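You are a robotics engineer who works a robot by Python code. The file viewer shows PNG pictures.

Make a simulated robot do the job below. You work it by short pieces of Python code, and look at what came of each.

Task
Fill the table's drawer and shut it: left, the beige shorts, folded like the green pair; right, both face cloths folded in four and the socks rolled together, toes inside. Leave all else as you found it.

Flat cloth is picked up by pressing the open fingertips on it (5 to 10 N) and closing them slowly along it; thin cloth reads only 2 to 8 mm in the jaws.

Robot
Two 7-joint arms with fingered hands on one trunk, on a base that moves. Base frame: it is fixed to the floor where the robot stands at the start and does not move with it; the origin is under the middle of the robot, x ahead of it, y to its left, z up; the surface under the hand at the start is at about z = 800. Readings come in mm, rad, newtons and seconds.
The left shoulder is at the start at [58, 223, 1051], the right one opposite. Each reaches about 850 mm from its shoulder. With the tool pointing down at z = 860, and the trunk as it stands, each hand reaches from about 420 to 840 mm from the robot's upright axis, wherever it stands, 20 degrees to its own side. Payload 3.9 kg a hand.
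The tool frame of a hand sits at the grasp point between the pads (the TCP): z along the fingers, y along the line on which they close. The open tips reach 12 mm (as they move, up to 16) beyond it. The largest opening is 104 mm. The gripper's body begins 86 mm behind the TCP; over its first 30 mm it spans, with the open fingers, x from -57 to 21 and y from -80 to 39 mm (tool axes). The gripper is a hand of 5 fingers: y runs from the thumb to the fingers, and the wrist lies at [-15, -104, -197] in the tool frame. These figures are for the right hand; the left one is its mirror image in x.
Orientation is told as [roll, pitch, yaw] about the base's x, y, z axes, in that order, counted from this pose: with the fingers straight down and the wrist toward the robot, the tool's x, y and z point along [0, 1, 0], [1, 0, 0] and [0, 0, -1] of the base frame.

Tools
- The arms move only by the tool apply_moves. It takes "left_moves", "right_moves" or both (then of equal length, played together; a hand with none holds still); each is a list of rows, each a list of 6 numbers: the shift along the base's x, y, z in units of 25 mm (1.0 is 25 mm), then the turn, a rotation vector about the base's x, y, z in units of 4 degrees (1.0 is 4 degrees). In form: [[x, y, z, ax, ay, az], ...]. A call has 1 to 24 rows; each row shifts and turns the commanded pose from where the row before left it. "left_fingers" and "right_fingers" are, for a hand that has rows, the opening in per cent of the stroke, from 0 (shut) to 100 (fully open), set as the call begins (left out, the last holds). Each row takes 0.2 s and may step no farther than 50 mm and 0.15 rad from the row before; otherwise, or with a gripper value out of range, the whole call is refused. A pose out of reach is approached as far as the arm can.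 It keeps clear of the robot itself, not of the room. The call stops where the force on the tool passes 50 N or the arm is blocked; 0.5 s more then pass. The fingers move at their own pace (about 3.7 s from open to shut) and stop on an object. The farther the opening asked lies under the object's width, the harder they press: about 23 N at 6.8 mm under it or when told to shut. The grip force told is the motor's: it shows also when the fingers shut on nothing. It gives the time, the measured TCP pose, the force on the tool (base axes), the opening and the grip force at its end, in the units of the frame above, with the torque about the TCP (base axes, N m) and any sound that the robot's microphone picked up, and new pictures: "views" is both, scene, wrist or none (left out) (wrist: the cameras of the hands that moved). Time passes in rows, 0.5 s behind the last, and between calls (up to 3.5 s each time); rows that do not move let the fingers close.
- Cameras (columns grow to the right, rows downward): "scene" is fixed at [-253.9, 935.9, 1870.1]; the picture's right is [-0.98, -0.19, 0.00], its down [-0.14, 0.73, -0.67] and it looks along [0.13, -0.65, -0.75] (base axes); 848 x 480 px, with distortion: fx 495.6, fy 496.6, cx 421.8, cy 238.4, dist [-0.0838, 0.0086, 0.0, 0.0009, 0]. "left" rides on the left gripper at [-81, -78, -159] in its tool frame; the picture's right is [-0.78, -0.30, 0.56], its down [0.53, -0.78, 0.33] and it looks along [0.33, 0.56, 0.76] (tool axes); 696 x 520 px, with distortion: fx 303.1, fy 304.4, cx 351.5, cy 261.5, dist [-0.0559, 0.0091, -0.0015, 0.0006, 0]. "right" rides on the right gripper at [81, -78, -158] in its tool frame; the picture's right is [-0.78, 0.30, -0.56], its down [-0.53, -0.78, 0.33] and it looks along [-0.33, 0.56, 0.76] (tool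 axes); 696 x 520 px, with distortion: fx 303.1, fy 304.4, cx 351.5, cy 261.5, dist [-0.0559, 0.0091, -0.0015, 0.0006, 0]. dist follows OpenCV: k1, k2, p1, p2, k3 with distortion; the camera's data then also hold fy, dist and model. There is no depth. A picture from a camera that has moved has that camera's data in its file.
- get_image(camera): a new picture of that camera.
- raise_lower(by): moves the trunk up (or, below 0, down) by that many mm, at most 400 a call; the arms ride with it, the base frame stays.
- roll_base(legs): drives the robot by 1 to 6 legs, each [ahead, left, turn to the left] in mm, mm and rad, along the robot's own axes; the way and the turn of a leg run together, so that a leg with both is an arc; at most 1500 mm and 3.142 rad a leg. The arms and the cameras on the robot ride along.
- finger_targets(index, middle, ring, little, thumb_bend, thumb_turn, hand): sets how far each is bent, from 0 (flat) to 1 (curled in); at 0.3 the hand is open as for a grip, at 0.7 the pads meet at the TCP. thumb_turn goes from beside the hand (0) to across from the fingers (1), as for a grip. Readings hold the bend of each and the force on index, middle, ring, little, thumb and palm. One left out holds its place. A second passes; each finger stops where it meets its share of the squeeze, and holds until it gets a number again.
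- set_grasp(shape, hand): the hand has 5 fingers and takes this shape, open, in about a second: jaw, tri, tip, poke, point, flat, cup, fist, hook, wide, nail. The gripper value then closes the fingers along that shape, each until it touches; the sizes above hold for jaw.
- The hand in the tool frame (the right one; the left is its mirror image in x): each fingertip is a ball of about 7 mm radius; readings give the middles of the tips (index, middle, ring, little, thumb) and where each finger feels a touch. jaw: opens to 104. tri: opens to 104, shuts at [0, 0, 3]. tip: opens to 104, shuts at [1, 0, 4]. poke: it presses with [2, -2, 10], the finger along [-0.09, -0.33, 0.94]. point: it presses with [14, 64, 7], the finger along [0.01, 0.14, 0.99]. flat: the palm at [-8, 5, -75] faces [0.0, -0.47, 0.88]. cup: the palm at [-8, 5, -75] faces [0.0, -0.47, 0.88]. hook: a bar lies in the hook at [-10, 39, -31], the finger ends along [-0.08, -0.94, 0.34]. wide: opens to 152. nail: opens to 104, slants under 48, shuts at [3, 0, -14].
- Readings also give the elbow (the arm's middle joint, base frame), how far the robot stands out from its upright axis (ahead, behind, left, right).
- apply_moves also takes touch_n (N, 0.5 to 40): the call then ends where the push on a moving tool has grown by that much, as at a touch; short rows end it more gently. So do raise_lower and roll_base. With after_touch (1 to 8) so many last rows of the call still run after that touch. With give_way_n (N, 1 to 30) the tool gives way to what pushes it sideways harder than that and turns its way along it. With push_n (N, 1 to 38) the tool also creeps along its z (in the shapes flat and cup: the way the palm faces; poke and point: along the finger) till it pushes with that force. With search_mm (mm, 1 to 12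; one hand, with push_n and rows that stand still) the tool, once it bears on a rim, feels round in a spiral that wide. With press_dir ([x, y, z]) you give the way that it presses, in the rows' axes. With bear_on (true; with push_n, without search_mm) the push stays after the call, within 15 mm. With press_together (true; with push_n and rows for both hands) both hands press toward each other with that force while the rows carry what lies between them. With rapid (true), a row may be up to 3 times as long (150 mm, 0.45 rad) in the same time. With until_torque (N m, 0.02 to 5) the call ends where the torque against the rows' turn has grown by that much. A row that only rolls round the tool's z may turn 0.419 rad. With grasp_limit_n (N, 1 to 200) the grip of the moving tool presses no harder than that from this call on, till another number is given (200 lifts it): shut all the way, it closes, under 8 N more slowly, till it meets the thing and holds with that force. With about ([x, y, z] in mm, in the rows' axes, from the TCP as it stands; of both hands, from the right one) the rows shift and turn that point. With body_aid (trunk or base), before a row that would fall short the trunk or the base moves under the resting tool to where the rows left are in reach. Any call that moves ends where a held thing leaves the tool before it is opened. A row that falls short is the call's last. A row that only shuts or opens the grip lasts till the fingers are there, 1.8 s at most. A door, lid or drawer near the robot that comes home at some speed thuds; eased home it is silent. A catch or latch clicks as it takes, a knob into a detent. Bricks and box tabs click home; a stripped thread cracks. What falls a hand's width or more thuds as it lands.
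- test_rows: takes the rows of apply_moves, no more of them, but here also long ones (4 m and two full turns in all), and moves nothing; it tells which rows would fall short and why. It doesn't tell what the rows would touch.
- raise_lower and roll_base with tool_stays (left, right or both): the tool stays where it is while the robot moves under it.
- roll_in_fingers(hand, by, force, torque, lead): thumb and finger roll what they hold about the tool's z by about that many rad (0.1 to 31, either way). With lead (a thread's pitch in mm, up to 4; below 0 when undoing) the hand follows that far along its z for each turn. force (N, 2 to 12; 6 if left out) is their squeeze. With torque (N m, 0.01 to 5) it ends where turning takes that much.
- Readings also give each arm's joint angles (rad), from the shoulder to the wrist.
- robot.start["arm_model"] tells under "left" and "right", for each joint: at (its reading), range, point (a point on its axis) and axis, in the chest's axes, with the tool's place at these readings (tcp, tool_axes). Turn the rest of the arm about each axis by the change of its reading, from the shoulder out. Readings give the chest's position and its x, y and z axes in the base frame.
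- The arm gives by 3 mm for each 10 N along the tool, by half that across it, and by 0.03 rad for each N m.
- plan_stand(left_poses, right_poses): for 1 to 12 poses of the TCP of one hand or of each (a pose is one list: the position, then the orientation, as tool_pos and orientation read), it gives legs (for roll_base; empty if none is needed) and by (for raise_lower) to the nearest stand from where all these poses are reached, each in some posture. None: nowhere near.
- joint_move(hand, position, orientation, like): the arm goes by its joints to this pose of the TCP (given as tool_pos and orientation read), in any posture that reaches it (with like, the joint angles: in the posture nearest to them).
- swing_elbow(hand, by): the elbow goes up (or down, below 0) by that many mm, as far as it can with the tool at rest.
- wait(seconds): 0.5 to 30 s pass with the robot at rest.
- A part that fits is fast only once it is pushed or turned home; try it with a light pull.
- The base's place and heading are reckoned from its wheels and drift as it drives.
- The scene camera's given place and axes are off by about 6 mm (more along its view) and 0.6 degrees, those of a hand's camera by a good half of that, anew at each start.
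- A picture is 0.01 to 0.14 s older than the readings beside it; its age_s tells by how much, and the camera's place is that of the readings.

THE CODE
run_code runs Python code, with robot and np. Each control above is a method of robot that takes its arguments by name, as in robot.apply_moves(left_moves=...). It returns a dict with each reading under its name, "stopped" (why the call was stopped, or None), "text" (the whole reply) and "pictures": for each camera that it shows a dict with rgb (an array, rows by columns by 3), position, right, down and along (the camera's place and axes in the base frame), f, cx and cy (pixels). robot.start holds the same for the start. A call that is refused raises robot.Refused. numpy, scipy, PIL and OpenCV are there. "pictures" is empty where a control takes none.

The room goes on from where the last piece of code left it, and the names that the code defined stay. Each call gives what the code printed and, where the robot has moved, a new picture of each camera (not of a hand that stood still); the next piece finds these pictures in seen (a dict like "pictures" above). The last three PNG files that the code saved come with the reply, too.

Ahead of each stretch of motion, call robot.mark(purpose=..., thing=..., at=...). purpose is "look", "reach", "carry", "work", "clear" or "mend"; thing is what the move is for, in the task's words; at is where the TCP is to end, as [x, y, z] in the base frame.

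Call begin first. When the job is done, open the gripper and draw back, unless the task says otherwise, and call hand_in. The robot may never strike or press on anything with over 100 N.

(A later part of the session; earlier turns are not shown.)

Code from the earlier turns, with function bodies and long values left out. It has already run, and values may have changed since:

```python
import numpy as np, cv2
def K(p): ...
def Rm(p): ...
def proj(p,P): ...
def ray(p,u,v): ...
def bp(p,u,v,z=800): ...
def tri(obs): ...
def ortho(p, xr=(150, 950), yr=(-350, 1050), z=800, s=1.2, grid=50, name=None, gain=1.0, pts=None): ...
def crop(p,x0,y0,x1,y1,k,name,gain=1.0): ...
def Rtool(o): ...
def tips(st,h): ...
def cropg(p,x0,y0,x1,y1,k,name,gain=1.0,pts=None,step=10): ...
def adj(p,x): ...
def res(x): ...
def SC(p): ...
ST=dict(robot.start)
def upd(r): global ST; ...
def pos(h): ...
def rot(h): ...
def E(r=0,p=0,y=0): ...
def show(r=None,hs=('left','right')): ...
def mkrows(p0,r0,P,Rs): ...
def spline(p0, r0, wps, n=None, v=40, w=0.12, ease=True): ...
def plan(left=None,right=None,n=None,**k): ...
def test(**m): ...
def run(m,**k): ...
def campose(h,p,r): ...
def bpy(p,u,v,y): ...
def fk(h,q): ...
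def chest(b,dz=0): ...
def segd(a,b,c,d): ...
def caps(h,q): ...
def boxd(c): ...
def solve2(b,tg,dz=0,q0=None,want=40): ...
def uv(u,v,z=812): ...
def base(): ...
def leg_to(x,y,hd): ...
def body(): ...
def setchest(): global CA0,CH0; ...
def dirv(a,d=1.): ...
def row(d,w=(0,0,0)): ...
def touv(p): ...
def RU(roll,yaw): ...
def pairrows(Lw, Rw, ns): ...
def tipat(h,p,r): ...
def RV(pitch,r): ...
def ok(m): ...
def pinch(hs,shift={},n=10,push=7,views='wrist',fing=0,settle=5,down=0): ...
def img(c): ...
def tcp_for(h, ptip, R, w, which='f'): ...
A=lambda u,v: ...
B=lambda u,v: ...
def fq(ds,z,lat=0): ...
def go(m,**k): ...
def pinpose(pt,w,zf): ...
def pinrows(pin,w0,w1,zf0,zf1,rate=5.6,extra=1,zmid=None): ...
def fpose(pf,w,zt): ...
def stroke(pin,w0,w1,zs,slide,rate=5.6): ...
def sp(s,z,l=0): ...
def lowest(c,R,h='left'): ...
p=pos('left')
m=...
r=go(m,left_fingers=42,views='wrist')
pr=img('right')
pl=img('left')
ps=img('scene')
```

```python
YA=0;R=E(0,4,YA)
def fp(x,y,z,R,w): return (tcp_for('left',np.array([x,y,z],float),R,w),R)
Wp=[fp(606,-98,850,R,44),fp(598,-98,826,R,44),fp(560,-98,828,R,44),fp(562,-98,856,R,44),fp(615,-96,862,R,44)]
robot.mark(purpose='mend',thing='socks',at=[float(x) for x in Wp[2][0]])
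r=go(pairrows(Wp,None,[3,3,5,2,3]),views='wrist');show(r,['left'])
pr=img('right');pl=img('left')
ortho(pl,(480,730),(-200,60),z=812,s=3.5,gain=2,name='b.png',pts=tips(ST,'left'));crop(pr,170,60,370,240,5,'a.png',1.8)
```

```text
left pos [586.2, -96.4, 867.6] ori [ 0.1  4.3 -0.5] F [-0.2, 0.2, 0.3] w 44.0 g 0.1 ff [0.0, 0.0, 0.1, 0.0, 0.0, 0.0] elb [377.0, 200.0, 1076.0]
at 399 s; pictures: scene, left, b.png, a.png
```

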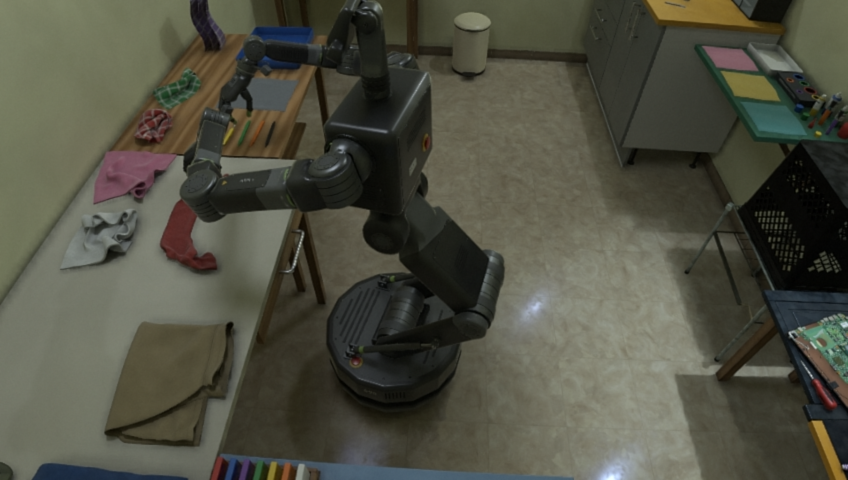

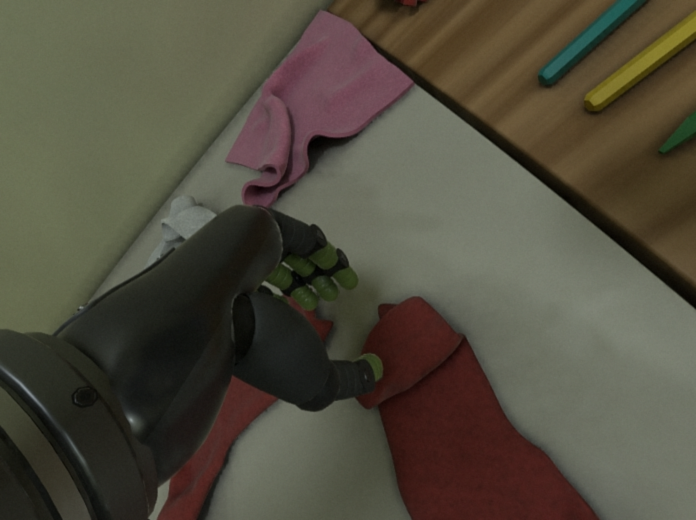

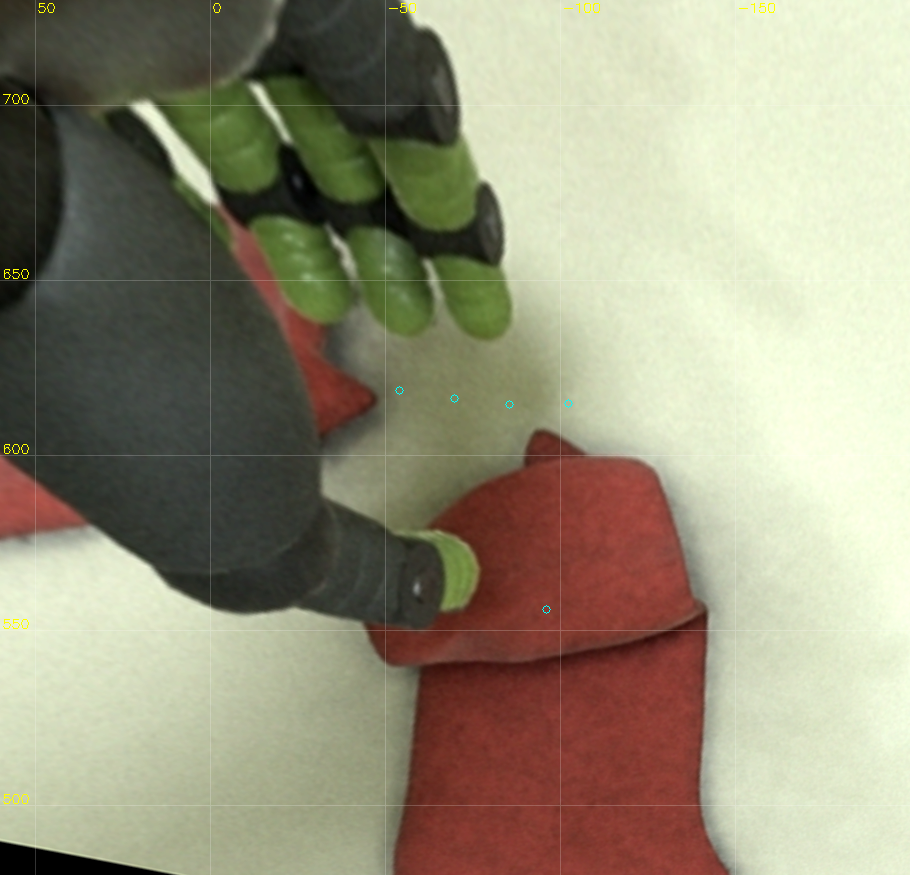

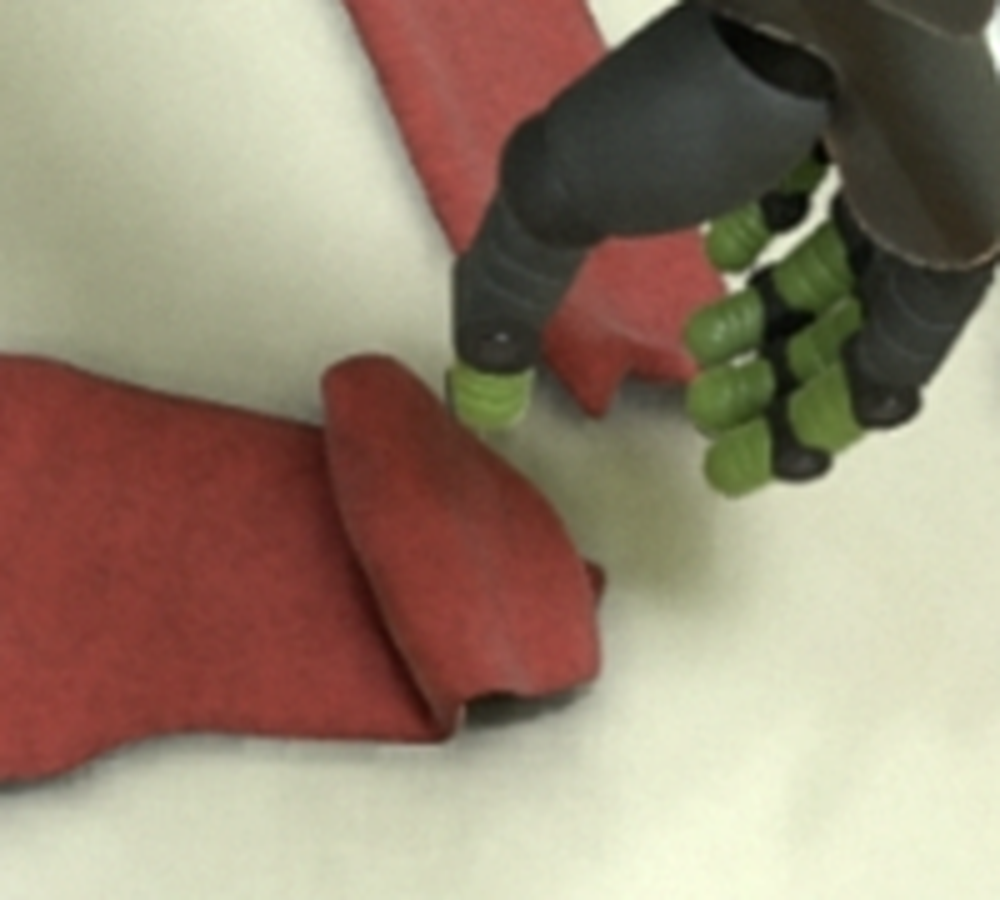

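```python
YA=8;R=E(0,2,YA)
c=tcp_for('left',np.array([574,-94,813.]),R,44,'t');print(c)
robot.mark(purpose='reach',thing='socks',at=[float(x) for x in c])
r=go(pairrows([(c+[-3,0,26],R),(c,R)],None,[3,4]));show(r,['left'])
pr=img('right');crop(pr,170,60,370,240,5,'c.png',1.8)
pinch(['left'],shift={'left':dirv(YA,-21)},n=7,push=4,views='none',settle=3,down=1)
p=pos('left');robot.mark(purpose='carry',thing='socks',at=[490,235,1185])
r=go(pairrows([(p+[0,2,45],E(0,-2,YA)),(p+[-18,8,110],E(0,-6,4))],None,[4,4]),views='wrist');show(r,['left'])
pr=img('right');pl=img('left')
crop(pl,260,220,600,520,3,'b.png',2.3);crop(pr,130,0,430,240,3.5,'a.png',1.8)
```

```text
[603.75906444 -89.81763624 813.95179675]
left pos [602.9, -89.6, 813.9] ori [0.  2.  8.2] F [0.0, 0.5, 1.1] w 44.0 g 0.1 ff [0.0, 0.0, 0.0, 0.1, 0.0, 0.0] elb [370.0, 183.0, 1052.0]
left pos [603.4, -90.0, 812.7] ori [-0.1  1.9  8.2] F [-0.9, 0.6, 4.5] w 44.1 g 0.1 ff [1.8, 0.0, 0.0, 0.1, 0.0, 0.0] elb [369.0, 182.0, 1051.0]
left pos [582.1, -93.0, 814.0] ori [-0.1  1.9  8.1] F [0.2, 0.5, 3.8] w 0.0 g 23.5 ff [0.1, 0.1, 0.0, 0.1, 0.0, 0.1] elb [368.0, 189.0, 1047.0]
left pos [564.0, -84.9, 921.7] ori [ 0.2 -6.1  4.1] F [0.3, 0.4, 0.1] w 0.0 g 22.8 ff [0.0, 0.0, 0.0, 0.0, 0.0, 0.1] elb [379.0, 219.0, 1092.0]
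at 407 s; pictures: scene, left, c.png, b.png, a.png
```

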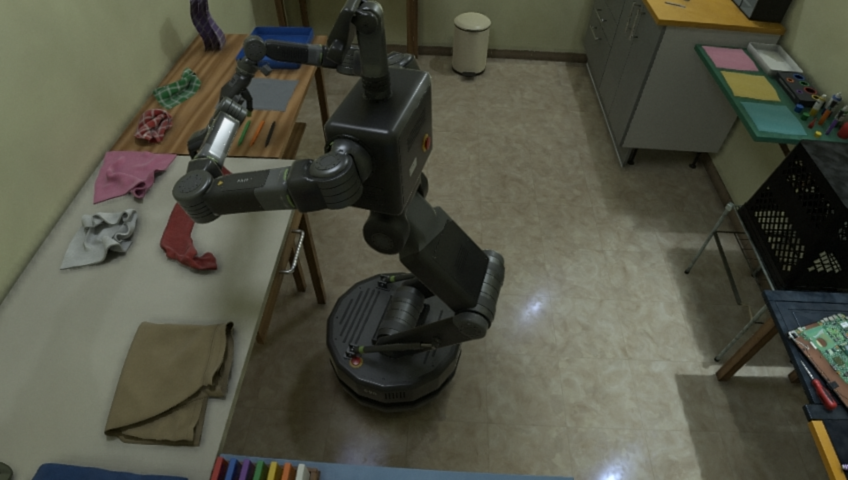

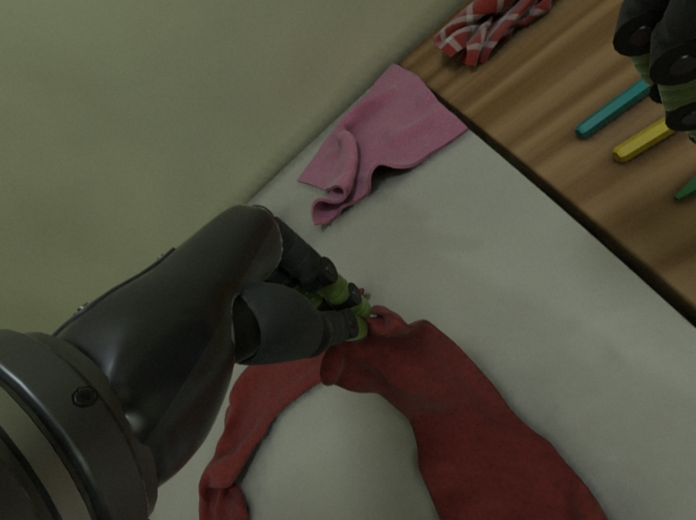

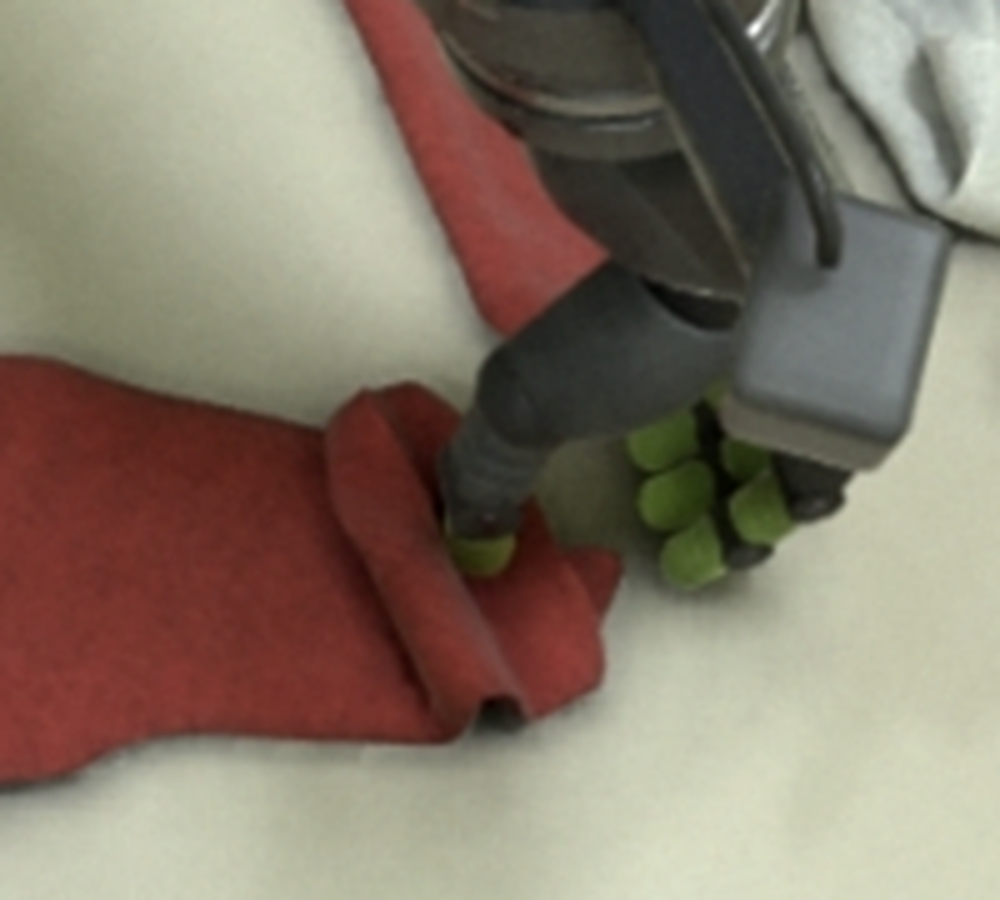

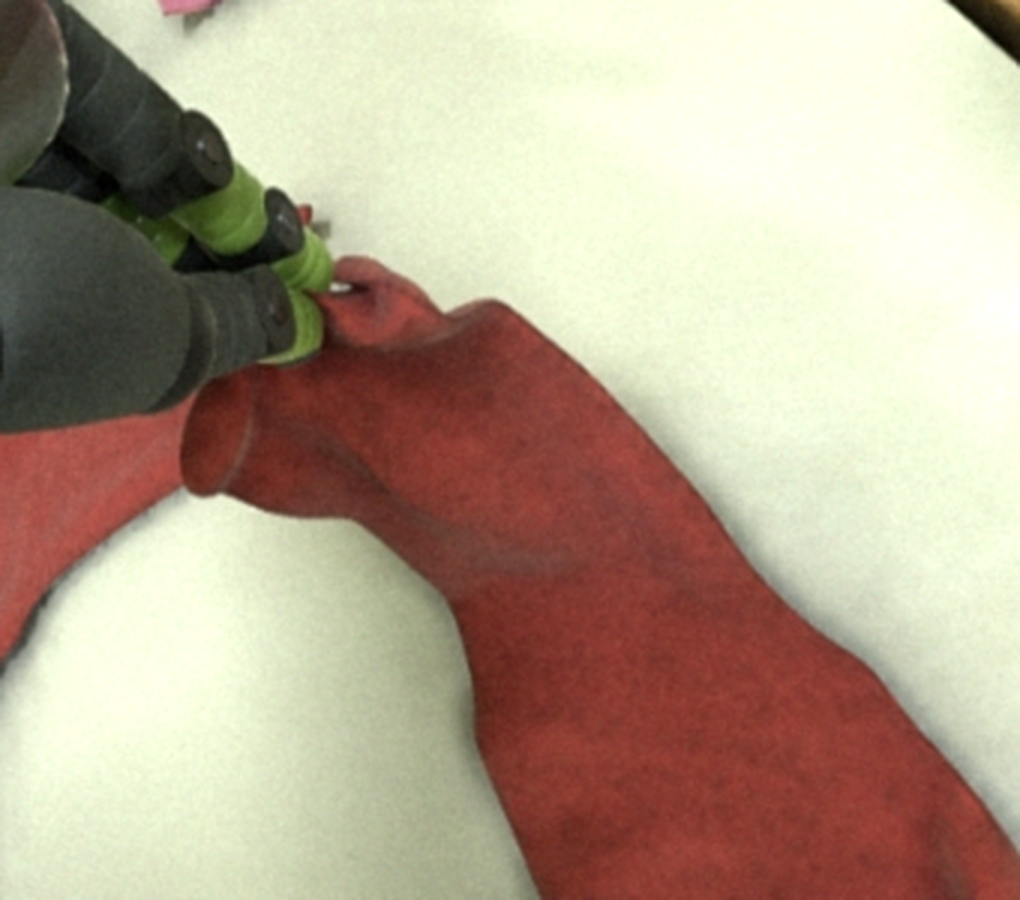

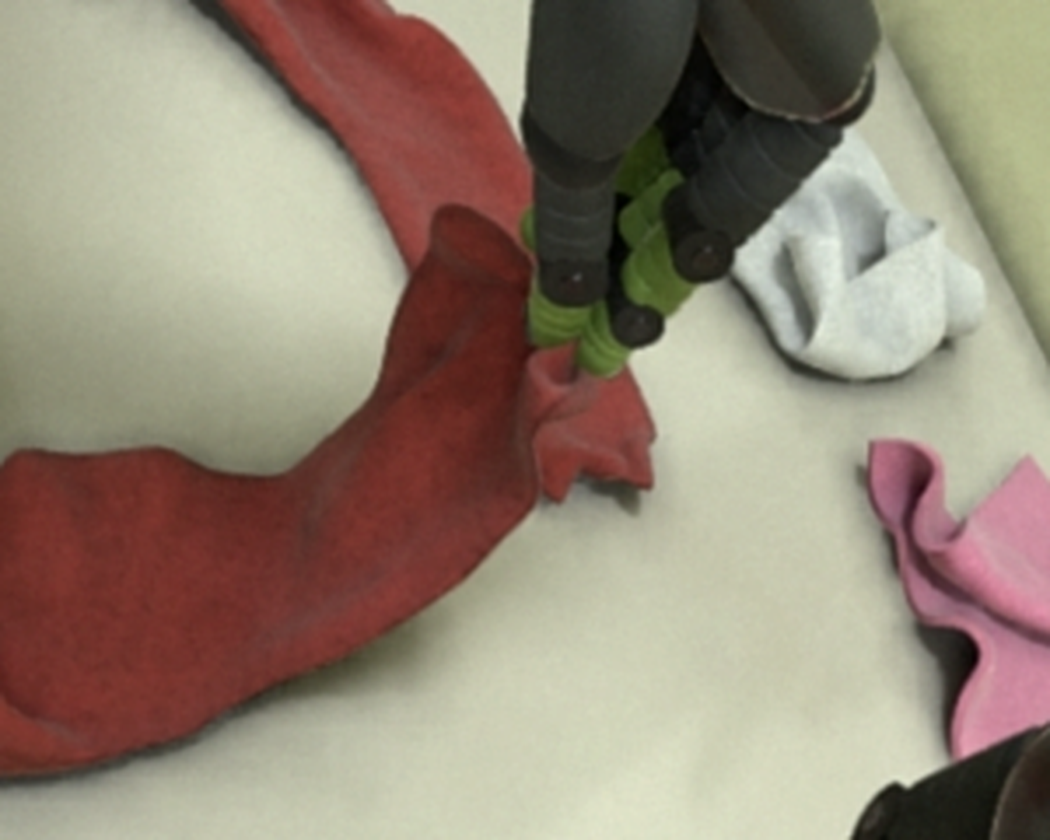

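```python
m=pairrows([(np.array([505,-70,1060.]),E(0,-8,0)),(np.array([478,0,1195.]),E(0,-10,-5)),(np.array([495,232,1200.]),E(0,-10,-18))],None,[5,5,9])
r=go(m,views='wrist');show(r,['left'])
pr=img('right');pl=img('left');ps=img('scene')
crop(ps,120,130,300,310,5,'a.png',2);crop(pl,280,200,640,520,3,'b.png',2.3)
```

```text
left pos [495.5, 232.8, 1200.0] ori [ -0.3 -10.1 -17.9] F [0.1, 0.3, 0.0] w 0.0 g 22.9 ff [0.0, 0.0, 0.0, 0.0, 0.0, 0.0] elb [210.0, 473.0, 1194.0]
at 412 s; pictures: scene, left, a.png, b.png
```

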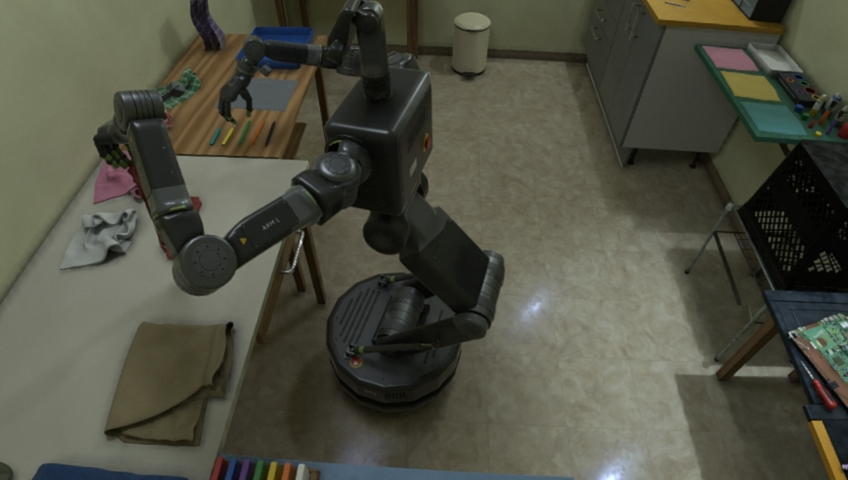

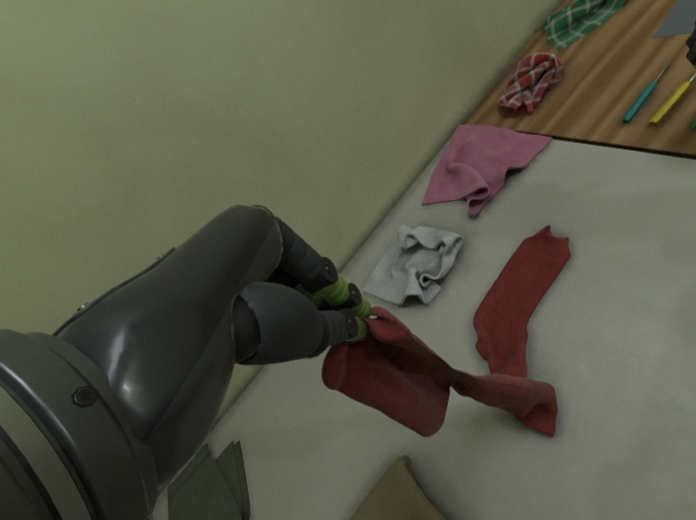

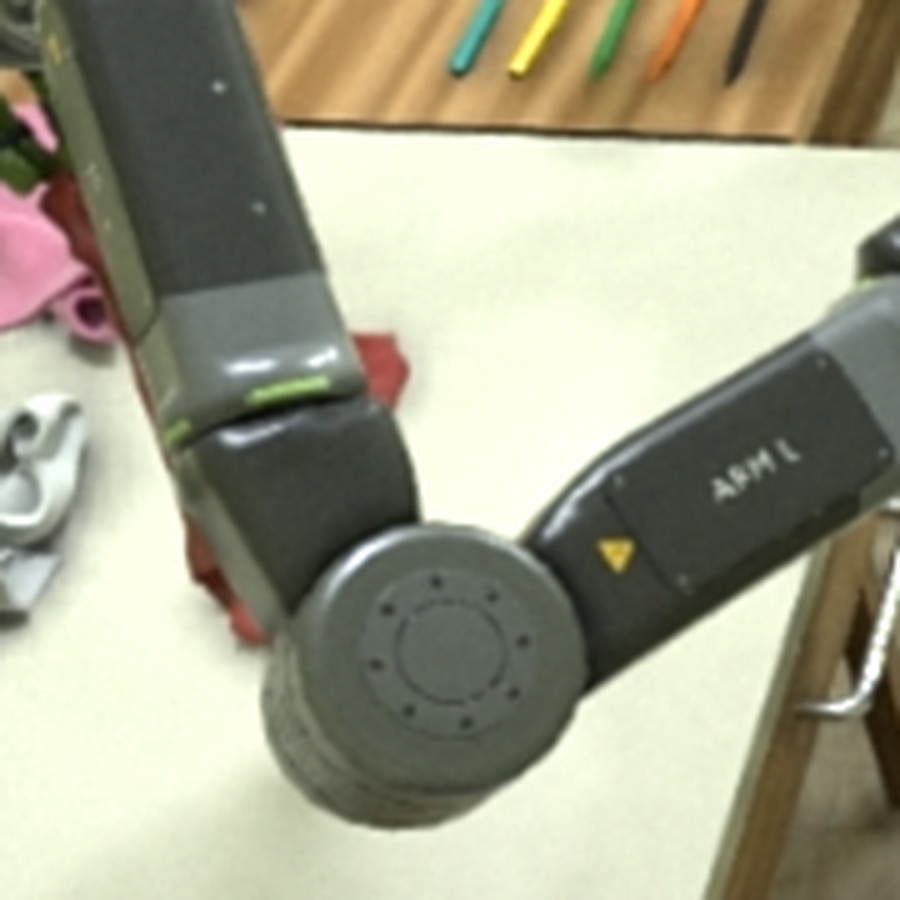

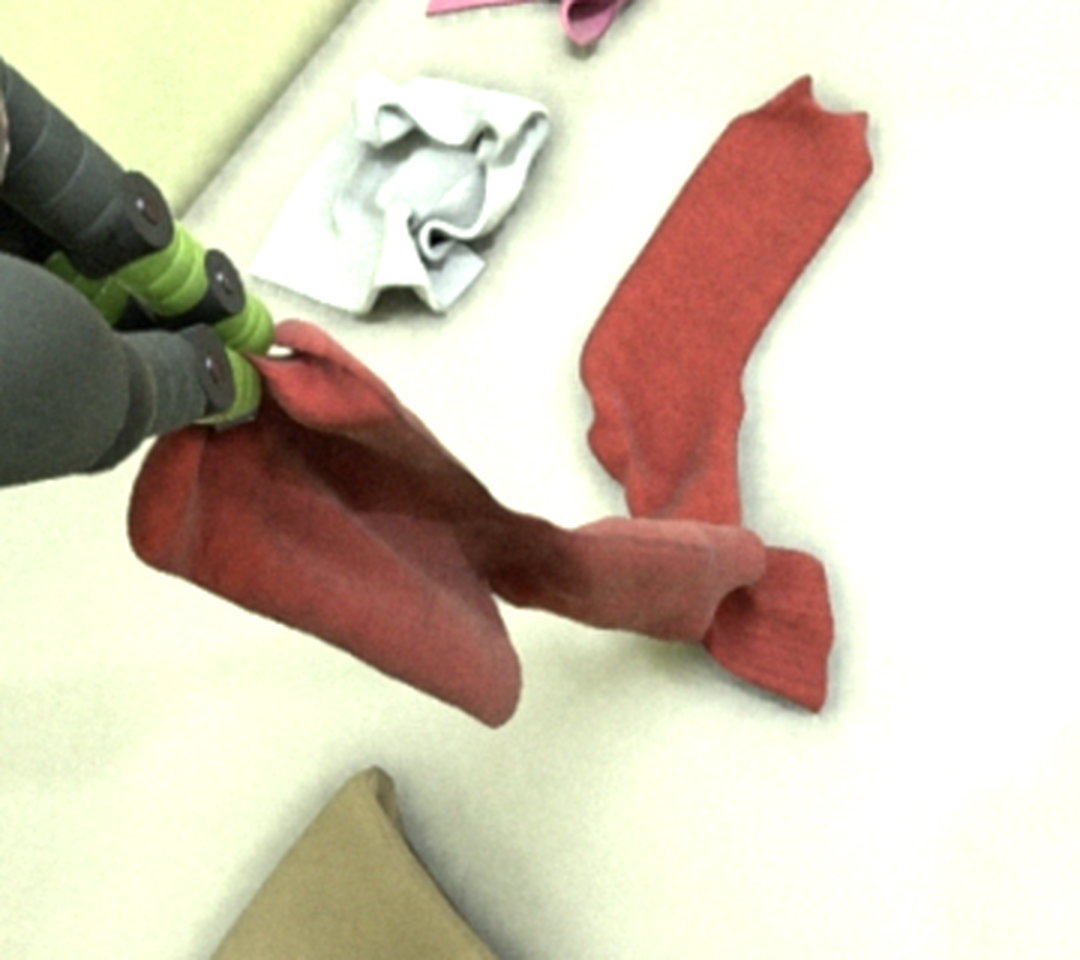

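```python
ortho(pl,(380,730),(-80,320),z=808,s=2.4,gain=2,name='b.png')
for z in (830,860,890): print(z,bp(pl,280+765/3,200+540/3,z).round(),bp(pl,280+705/3,200+640/3,z).round())
print(pl['position'])
crop(pl,430,340,580,450,7,'a.png',2.4)
```

```text
830 [490. 176. 830.] [476. 230. 830.]
860 [483. 177. 860.] [470. 228. 860.]
890 [476. 178. 890.] [464. 225. 890.]
[ 371.1  188.  1342.1]
at 412 s; pictures: b.png, a.png
```

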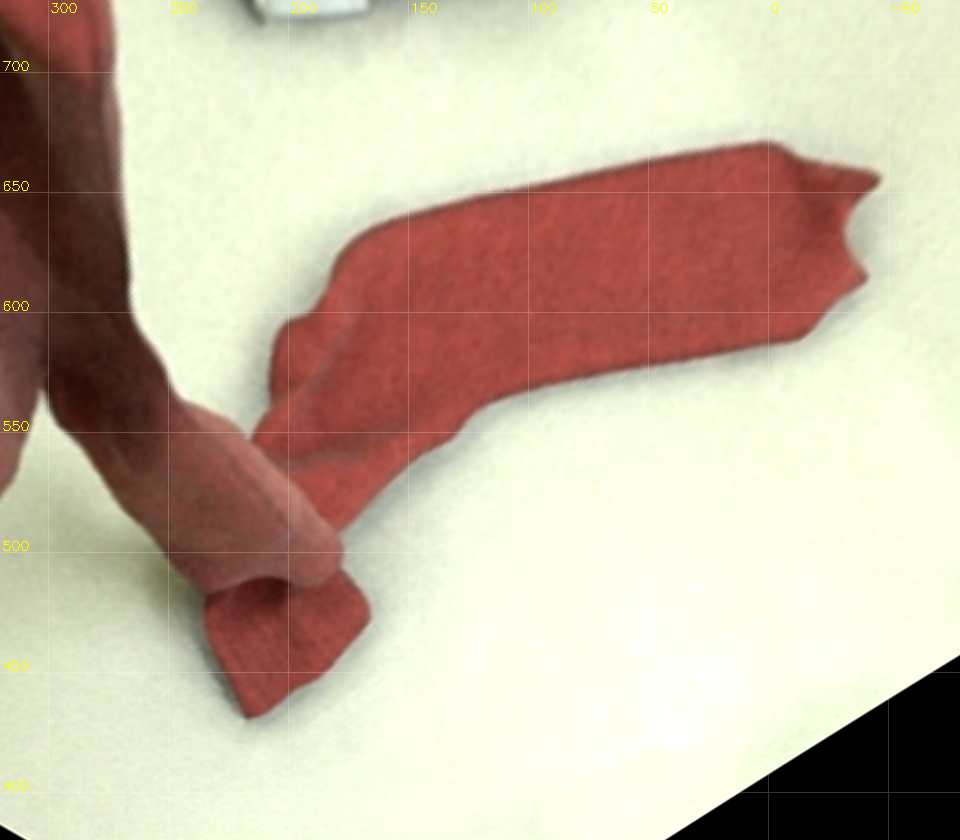

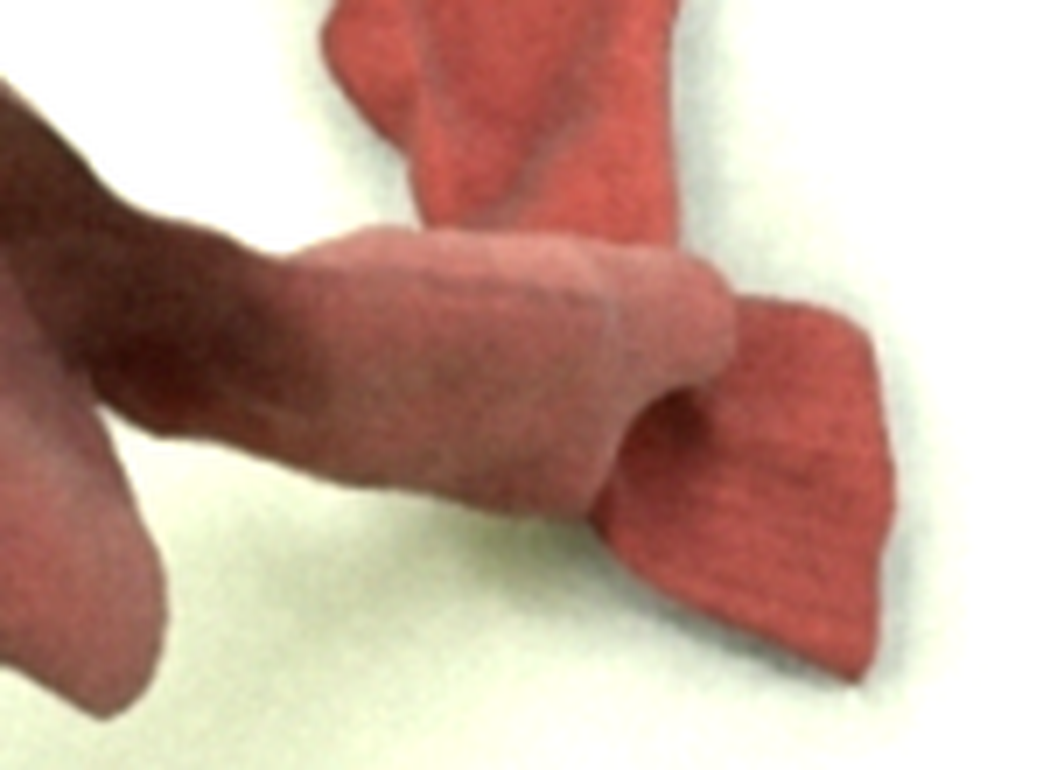

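```python
m=pairrows([(np.array([452,248,1168.]),E(0,-10,-48)),(np.array([485,232,1122.]),E(0,-10,-48)),(np.array([598,160,1000.]),E(0,-8,-58))],None,[6,3,9])
robot.mark(purpose='carry',thing='socks',at=[628,-5,822])
r=go(m,views='wrist');show(r,['left'])
pr=img('right');pl=img('left');ps=img('scene')
ortho(pl,(380,730),(-80,320),z=810,s=2.4,gain=2,name='b.png')
```

```text
left pos [596.8, 158.7, 999.4] ori [ -0.2  -7.8 -58. ] F [0.2, 0.0, 0.5] w 0.0 g 22.3 ff [0.0, 0.0, 0.0, 0.1, 0.0, 0.1] elb [279.0, 426.0, 1134.0]
at 417 s; pictures: scene, left, b.png
```

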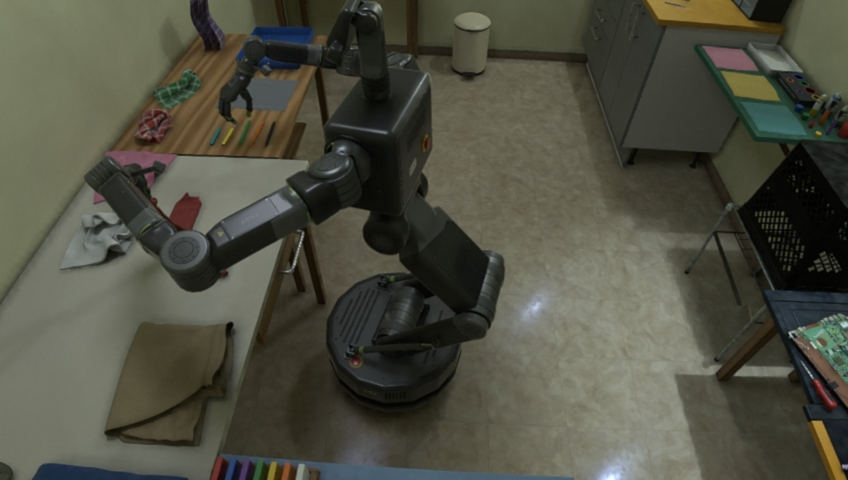

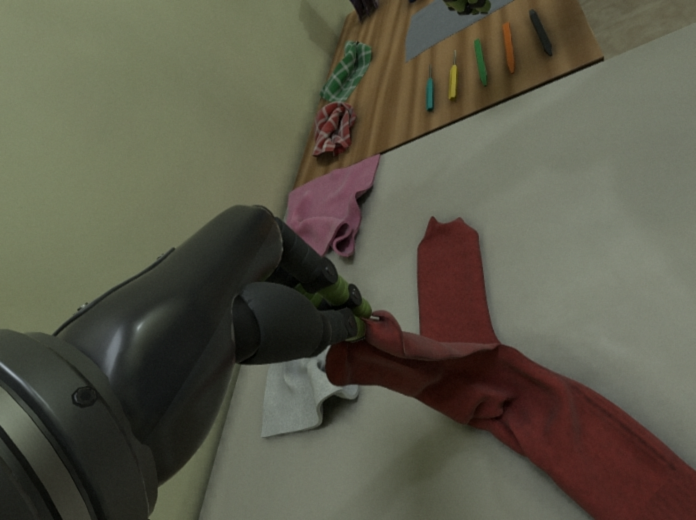

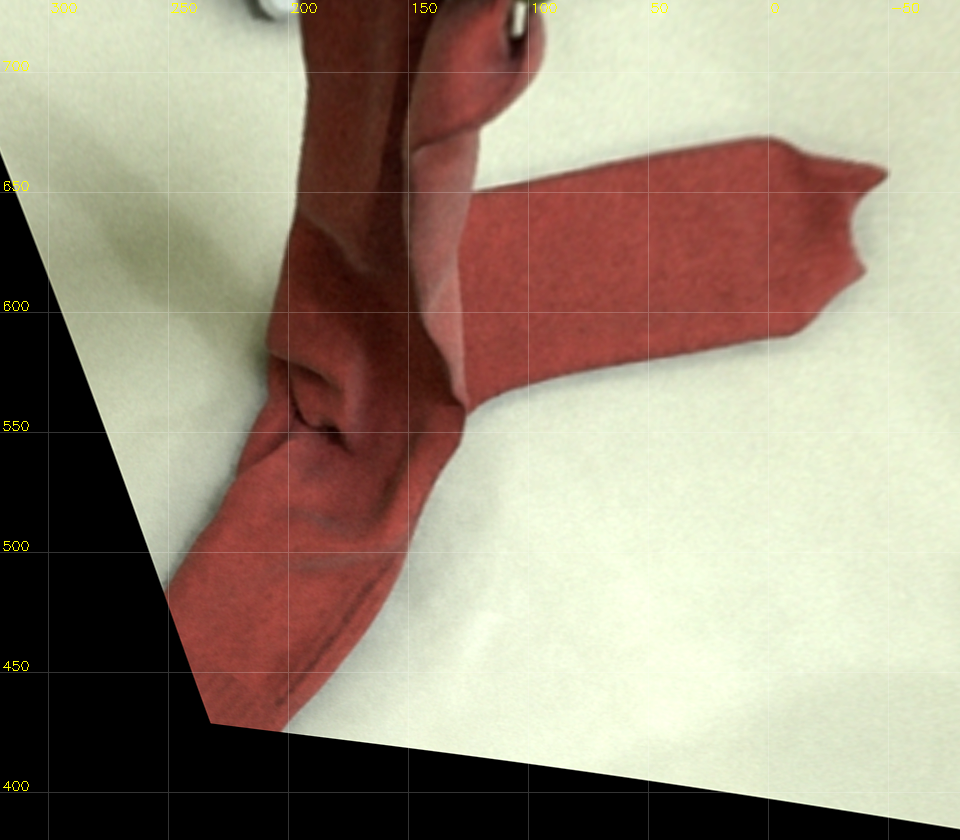

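```python
m=pairrows([(np.array([626,88,915.]),E(0,-5,-72)),(np.array([631,2,826.]),E(0,0,-76))],None,[7,8])
r=go(m,views='wrist');show(r,['left'])
pr=img('right');pl=img('left');ps=img('scene')
ortho(SC(ps),(380,730),(-160,320),z=810,s=2,gain=2,name='b.png');crop(pr,100,0,400,220,3.4,'a.png',1.8)
```

```text
left pos [631.8, 2.3, 826.6] ori [  0.4  -0.1 -75.8] F [0.3, 0.5, 0.7] w 0.0 g 23.0 ff [0.0, 0.0, 0.1, 0.0, 0.0, 0.1] elb [364.0, 268.0, 1069.0]
at 424 s; pictures: scene, left, b.png, a.png
```

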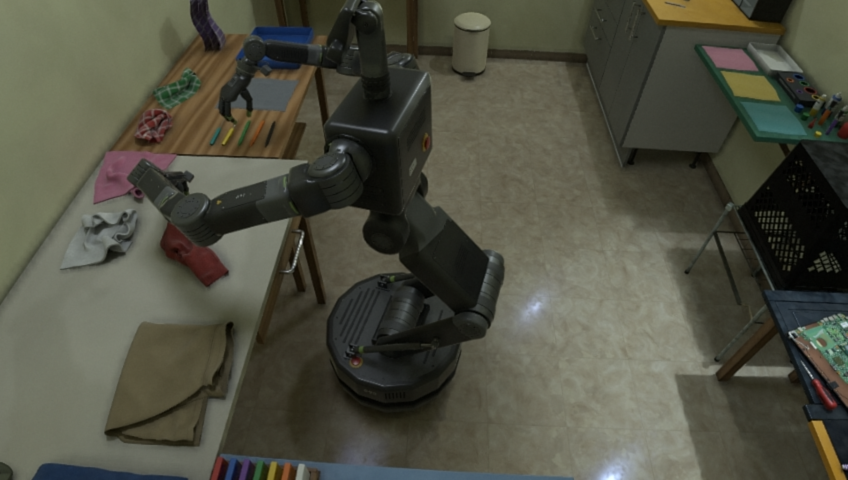

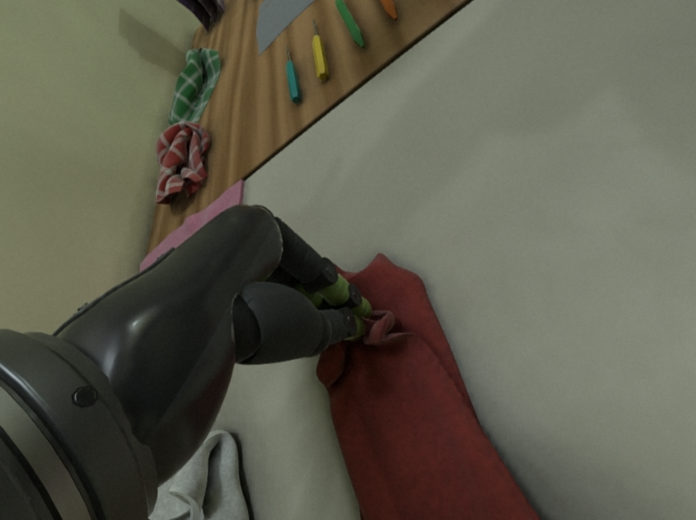

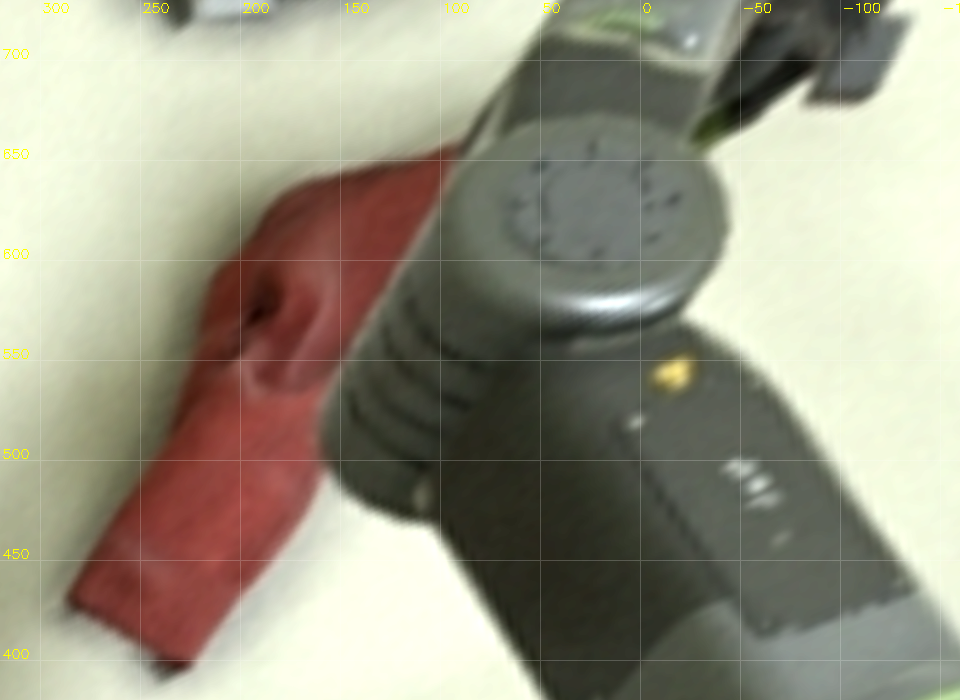

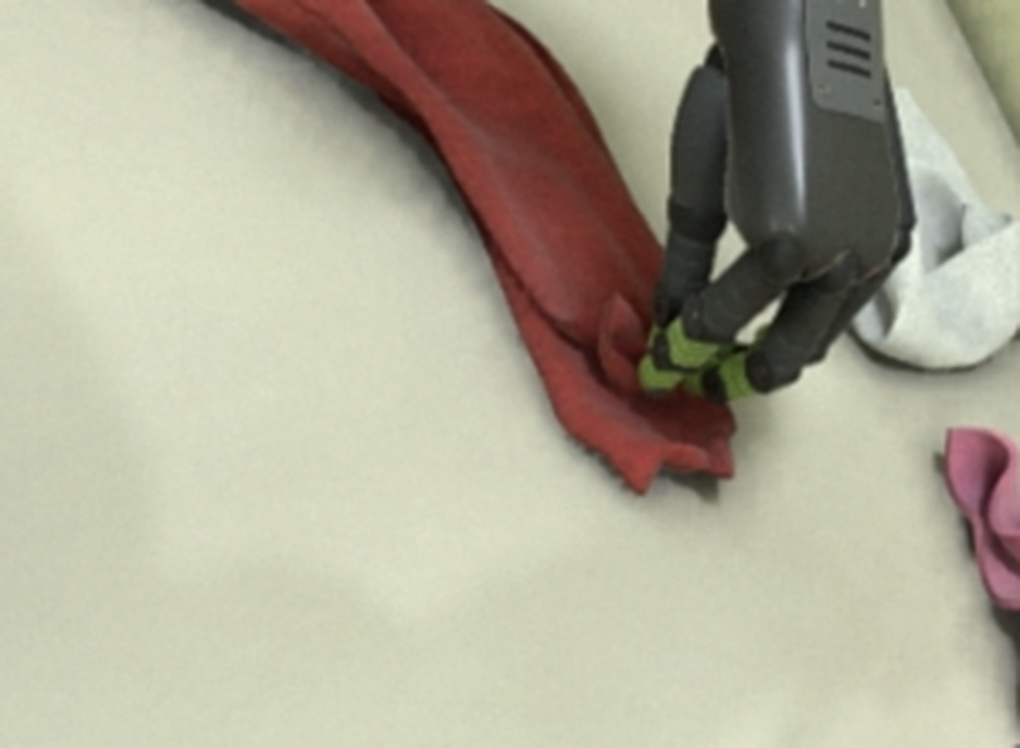

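```python
YA=-78;R=E(0,2,YA);p=pos('left')
robot.mark(purpose='reach',thing='socks',at=[637,-28,816])
c=tcp_for('left',np.array([630,4,838.]),R,48,'t')
m=pairrows([(p+dirv(YA,6)+[0,0,2],R),(c,R),(c,R)],None,[3,5,1])
r=go(m,left_fingers=47,views='wrist');show(r,['left']);print(tips(ST,'left').round())
pr=img('right');pl=img('left')
ortho(pl,(540,720),(-90,120),z=810,s=4.5,gain=2,name='b.png',pts=tips(ST,'left'));crop(pr,200,40,380,180,5.5,'a.png',1.8)
```

```text
left pos [636.9, -26.0, 838.1] ori [ -0.2   2.  -78.2] F [0.1, 0.3, 0.5] w 49.0 g 0.1 ff [0.0, 0.1, 0.1, 0.0, 0.1, 0.0] elb [374.0, 232.0, 1078.0]
[[638. -59. 833.]
 [654. -54. 834.]
 [669. -51. 838.]
 [685. -52. 849.]
 [630.   6. 837.]]
at 427 s; pictures: scene, left, b.png, a.png
```

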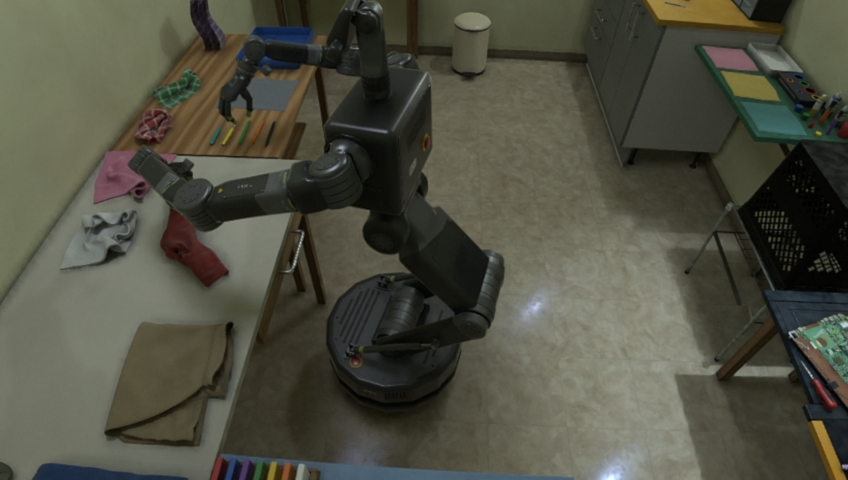

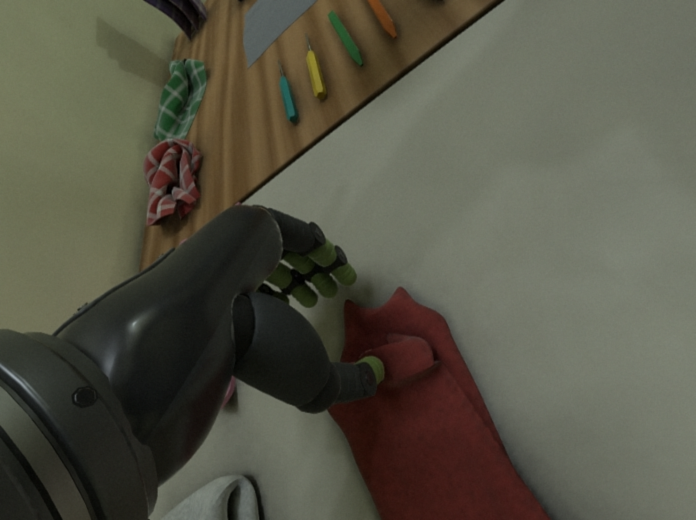

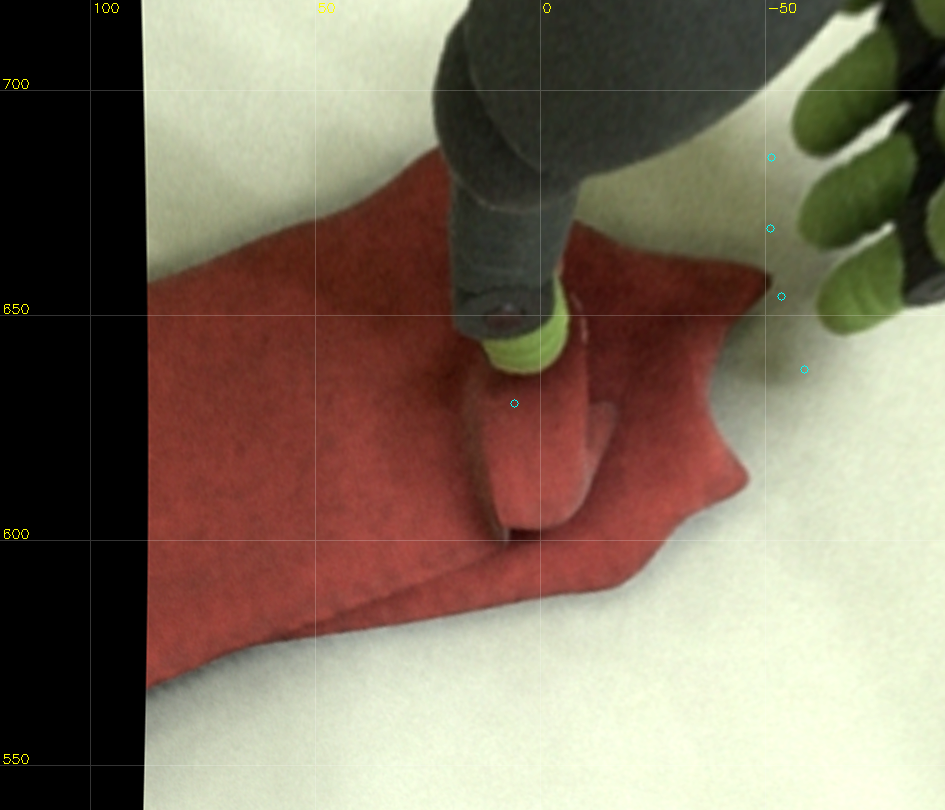

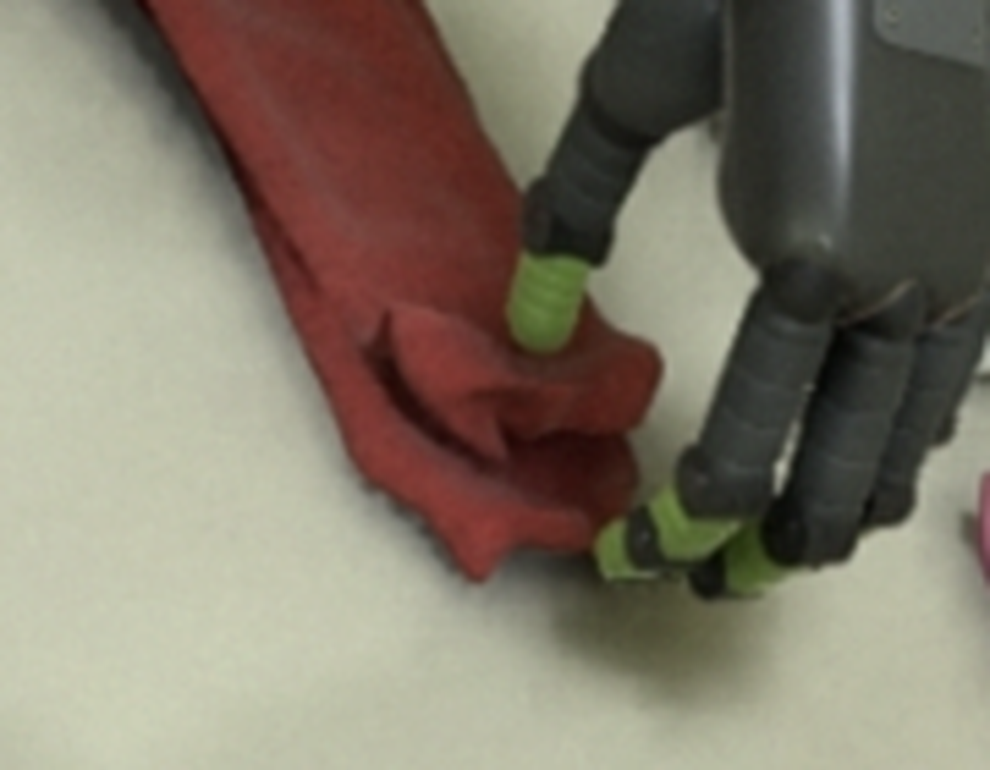

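```python
c=tcp_for('left',np.array([631,8,814.5]),R,49,'t');print(c)
robot.mark(purpose='work',thing='socks',at=[622,40,833])
r=go(pairrows([(c,R)],None,[4]))
pinch(['left'],shift={'left':dirv(YA,-24)},n=9,push=5,views='none',settle=3,down=1)
pr=img('right');pl=img('left');crop(pl,280,220,500,420,5,'c.png',2.4)
p=pos('left')
m=pairrows([(p+dirv(YA,-5)+[0,0,14],E(0,-14,YA)),(p+dirv(YA,-20)+[0,0,25],E(0,-34,YA)),(p+dirv(YA,-38)+[0,0,23],E(0,-50,YA))],None,[3,4,4])
r=go(m,views='wrist');show(r,['left']);print(tips(ST,'left').round())
pr=img('right');pl=img('left')
crop(pl,280,220,540,460,4,'b.png',2.4);crop(pr,160,0,380,180,5,'a.png',1.8)
```

```text
[637.76752572 -23.83870526 815.36454801]
left pos [637.5, -25.0, 813.9] ori [ -0.1   2.  -78.2] F [-0.4, 0.4, 5.6] w 48.9 g 0.1 ff [0.0, 0.0, 0.1, 0.1, 0.1, 0.1] elb [372.0, 223.0, 1065.0]
left pos [633.0, -2.1, 814.8] ori [ -0.1   1.9 -78.2] F [0.2, -0.9, 5.0] w 0.0 g 22.7 ff [0.1, 0.0, 0.0, 0.1, 0.0, 0.0] elb [367.0, 248.0, 1063.0]
left pos [624.4, 36.9, 834.6] ori [ -0.1 -49.8 -77.7] F [0.1, 0.5, 0.3] w 0.0 g 23.5 ff [0.1, 0.1, 0.1, 0.1, 0.0, 0.0] elb [302.0, 292.0, 966.0]
[[619.  28. 836.]
 [638.  35. 833.]
 [652.  43. 835.]
 [665.  53. 844.]
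 [624.  41. 827.]]
at 437 s; pictures: scene, left, c.png, b.png, a.png
```

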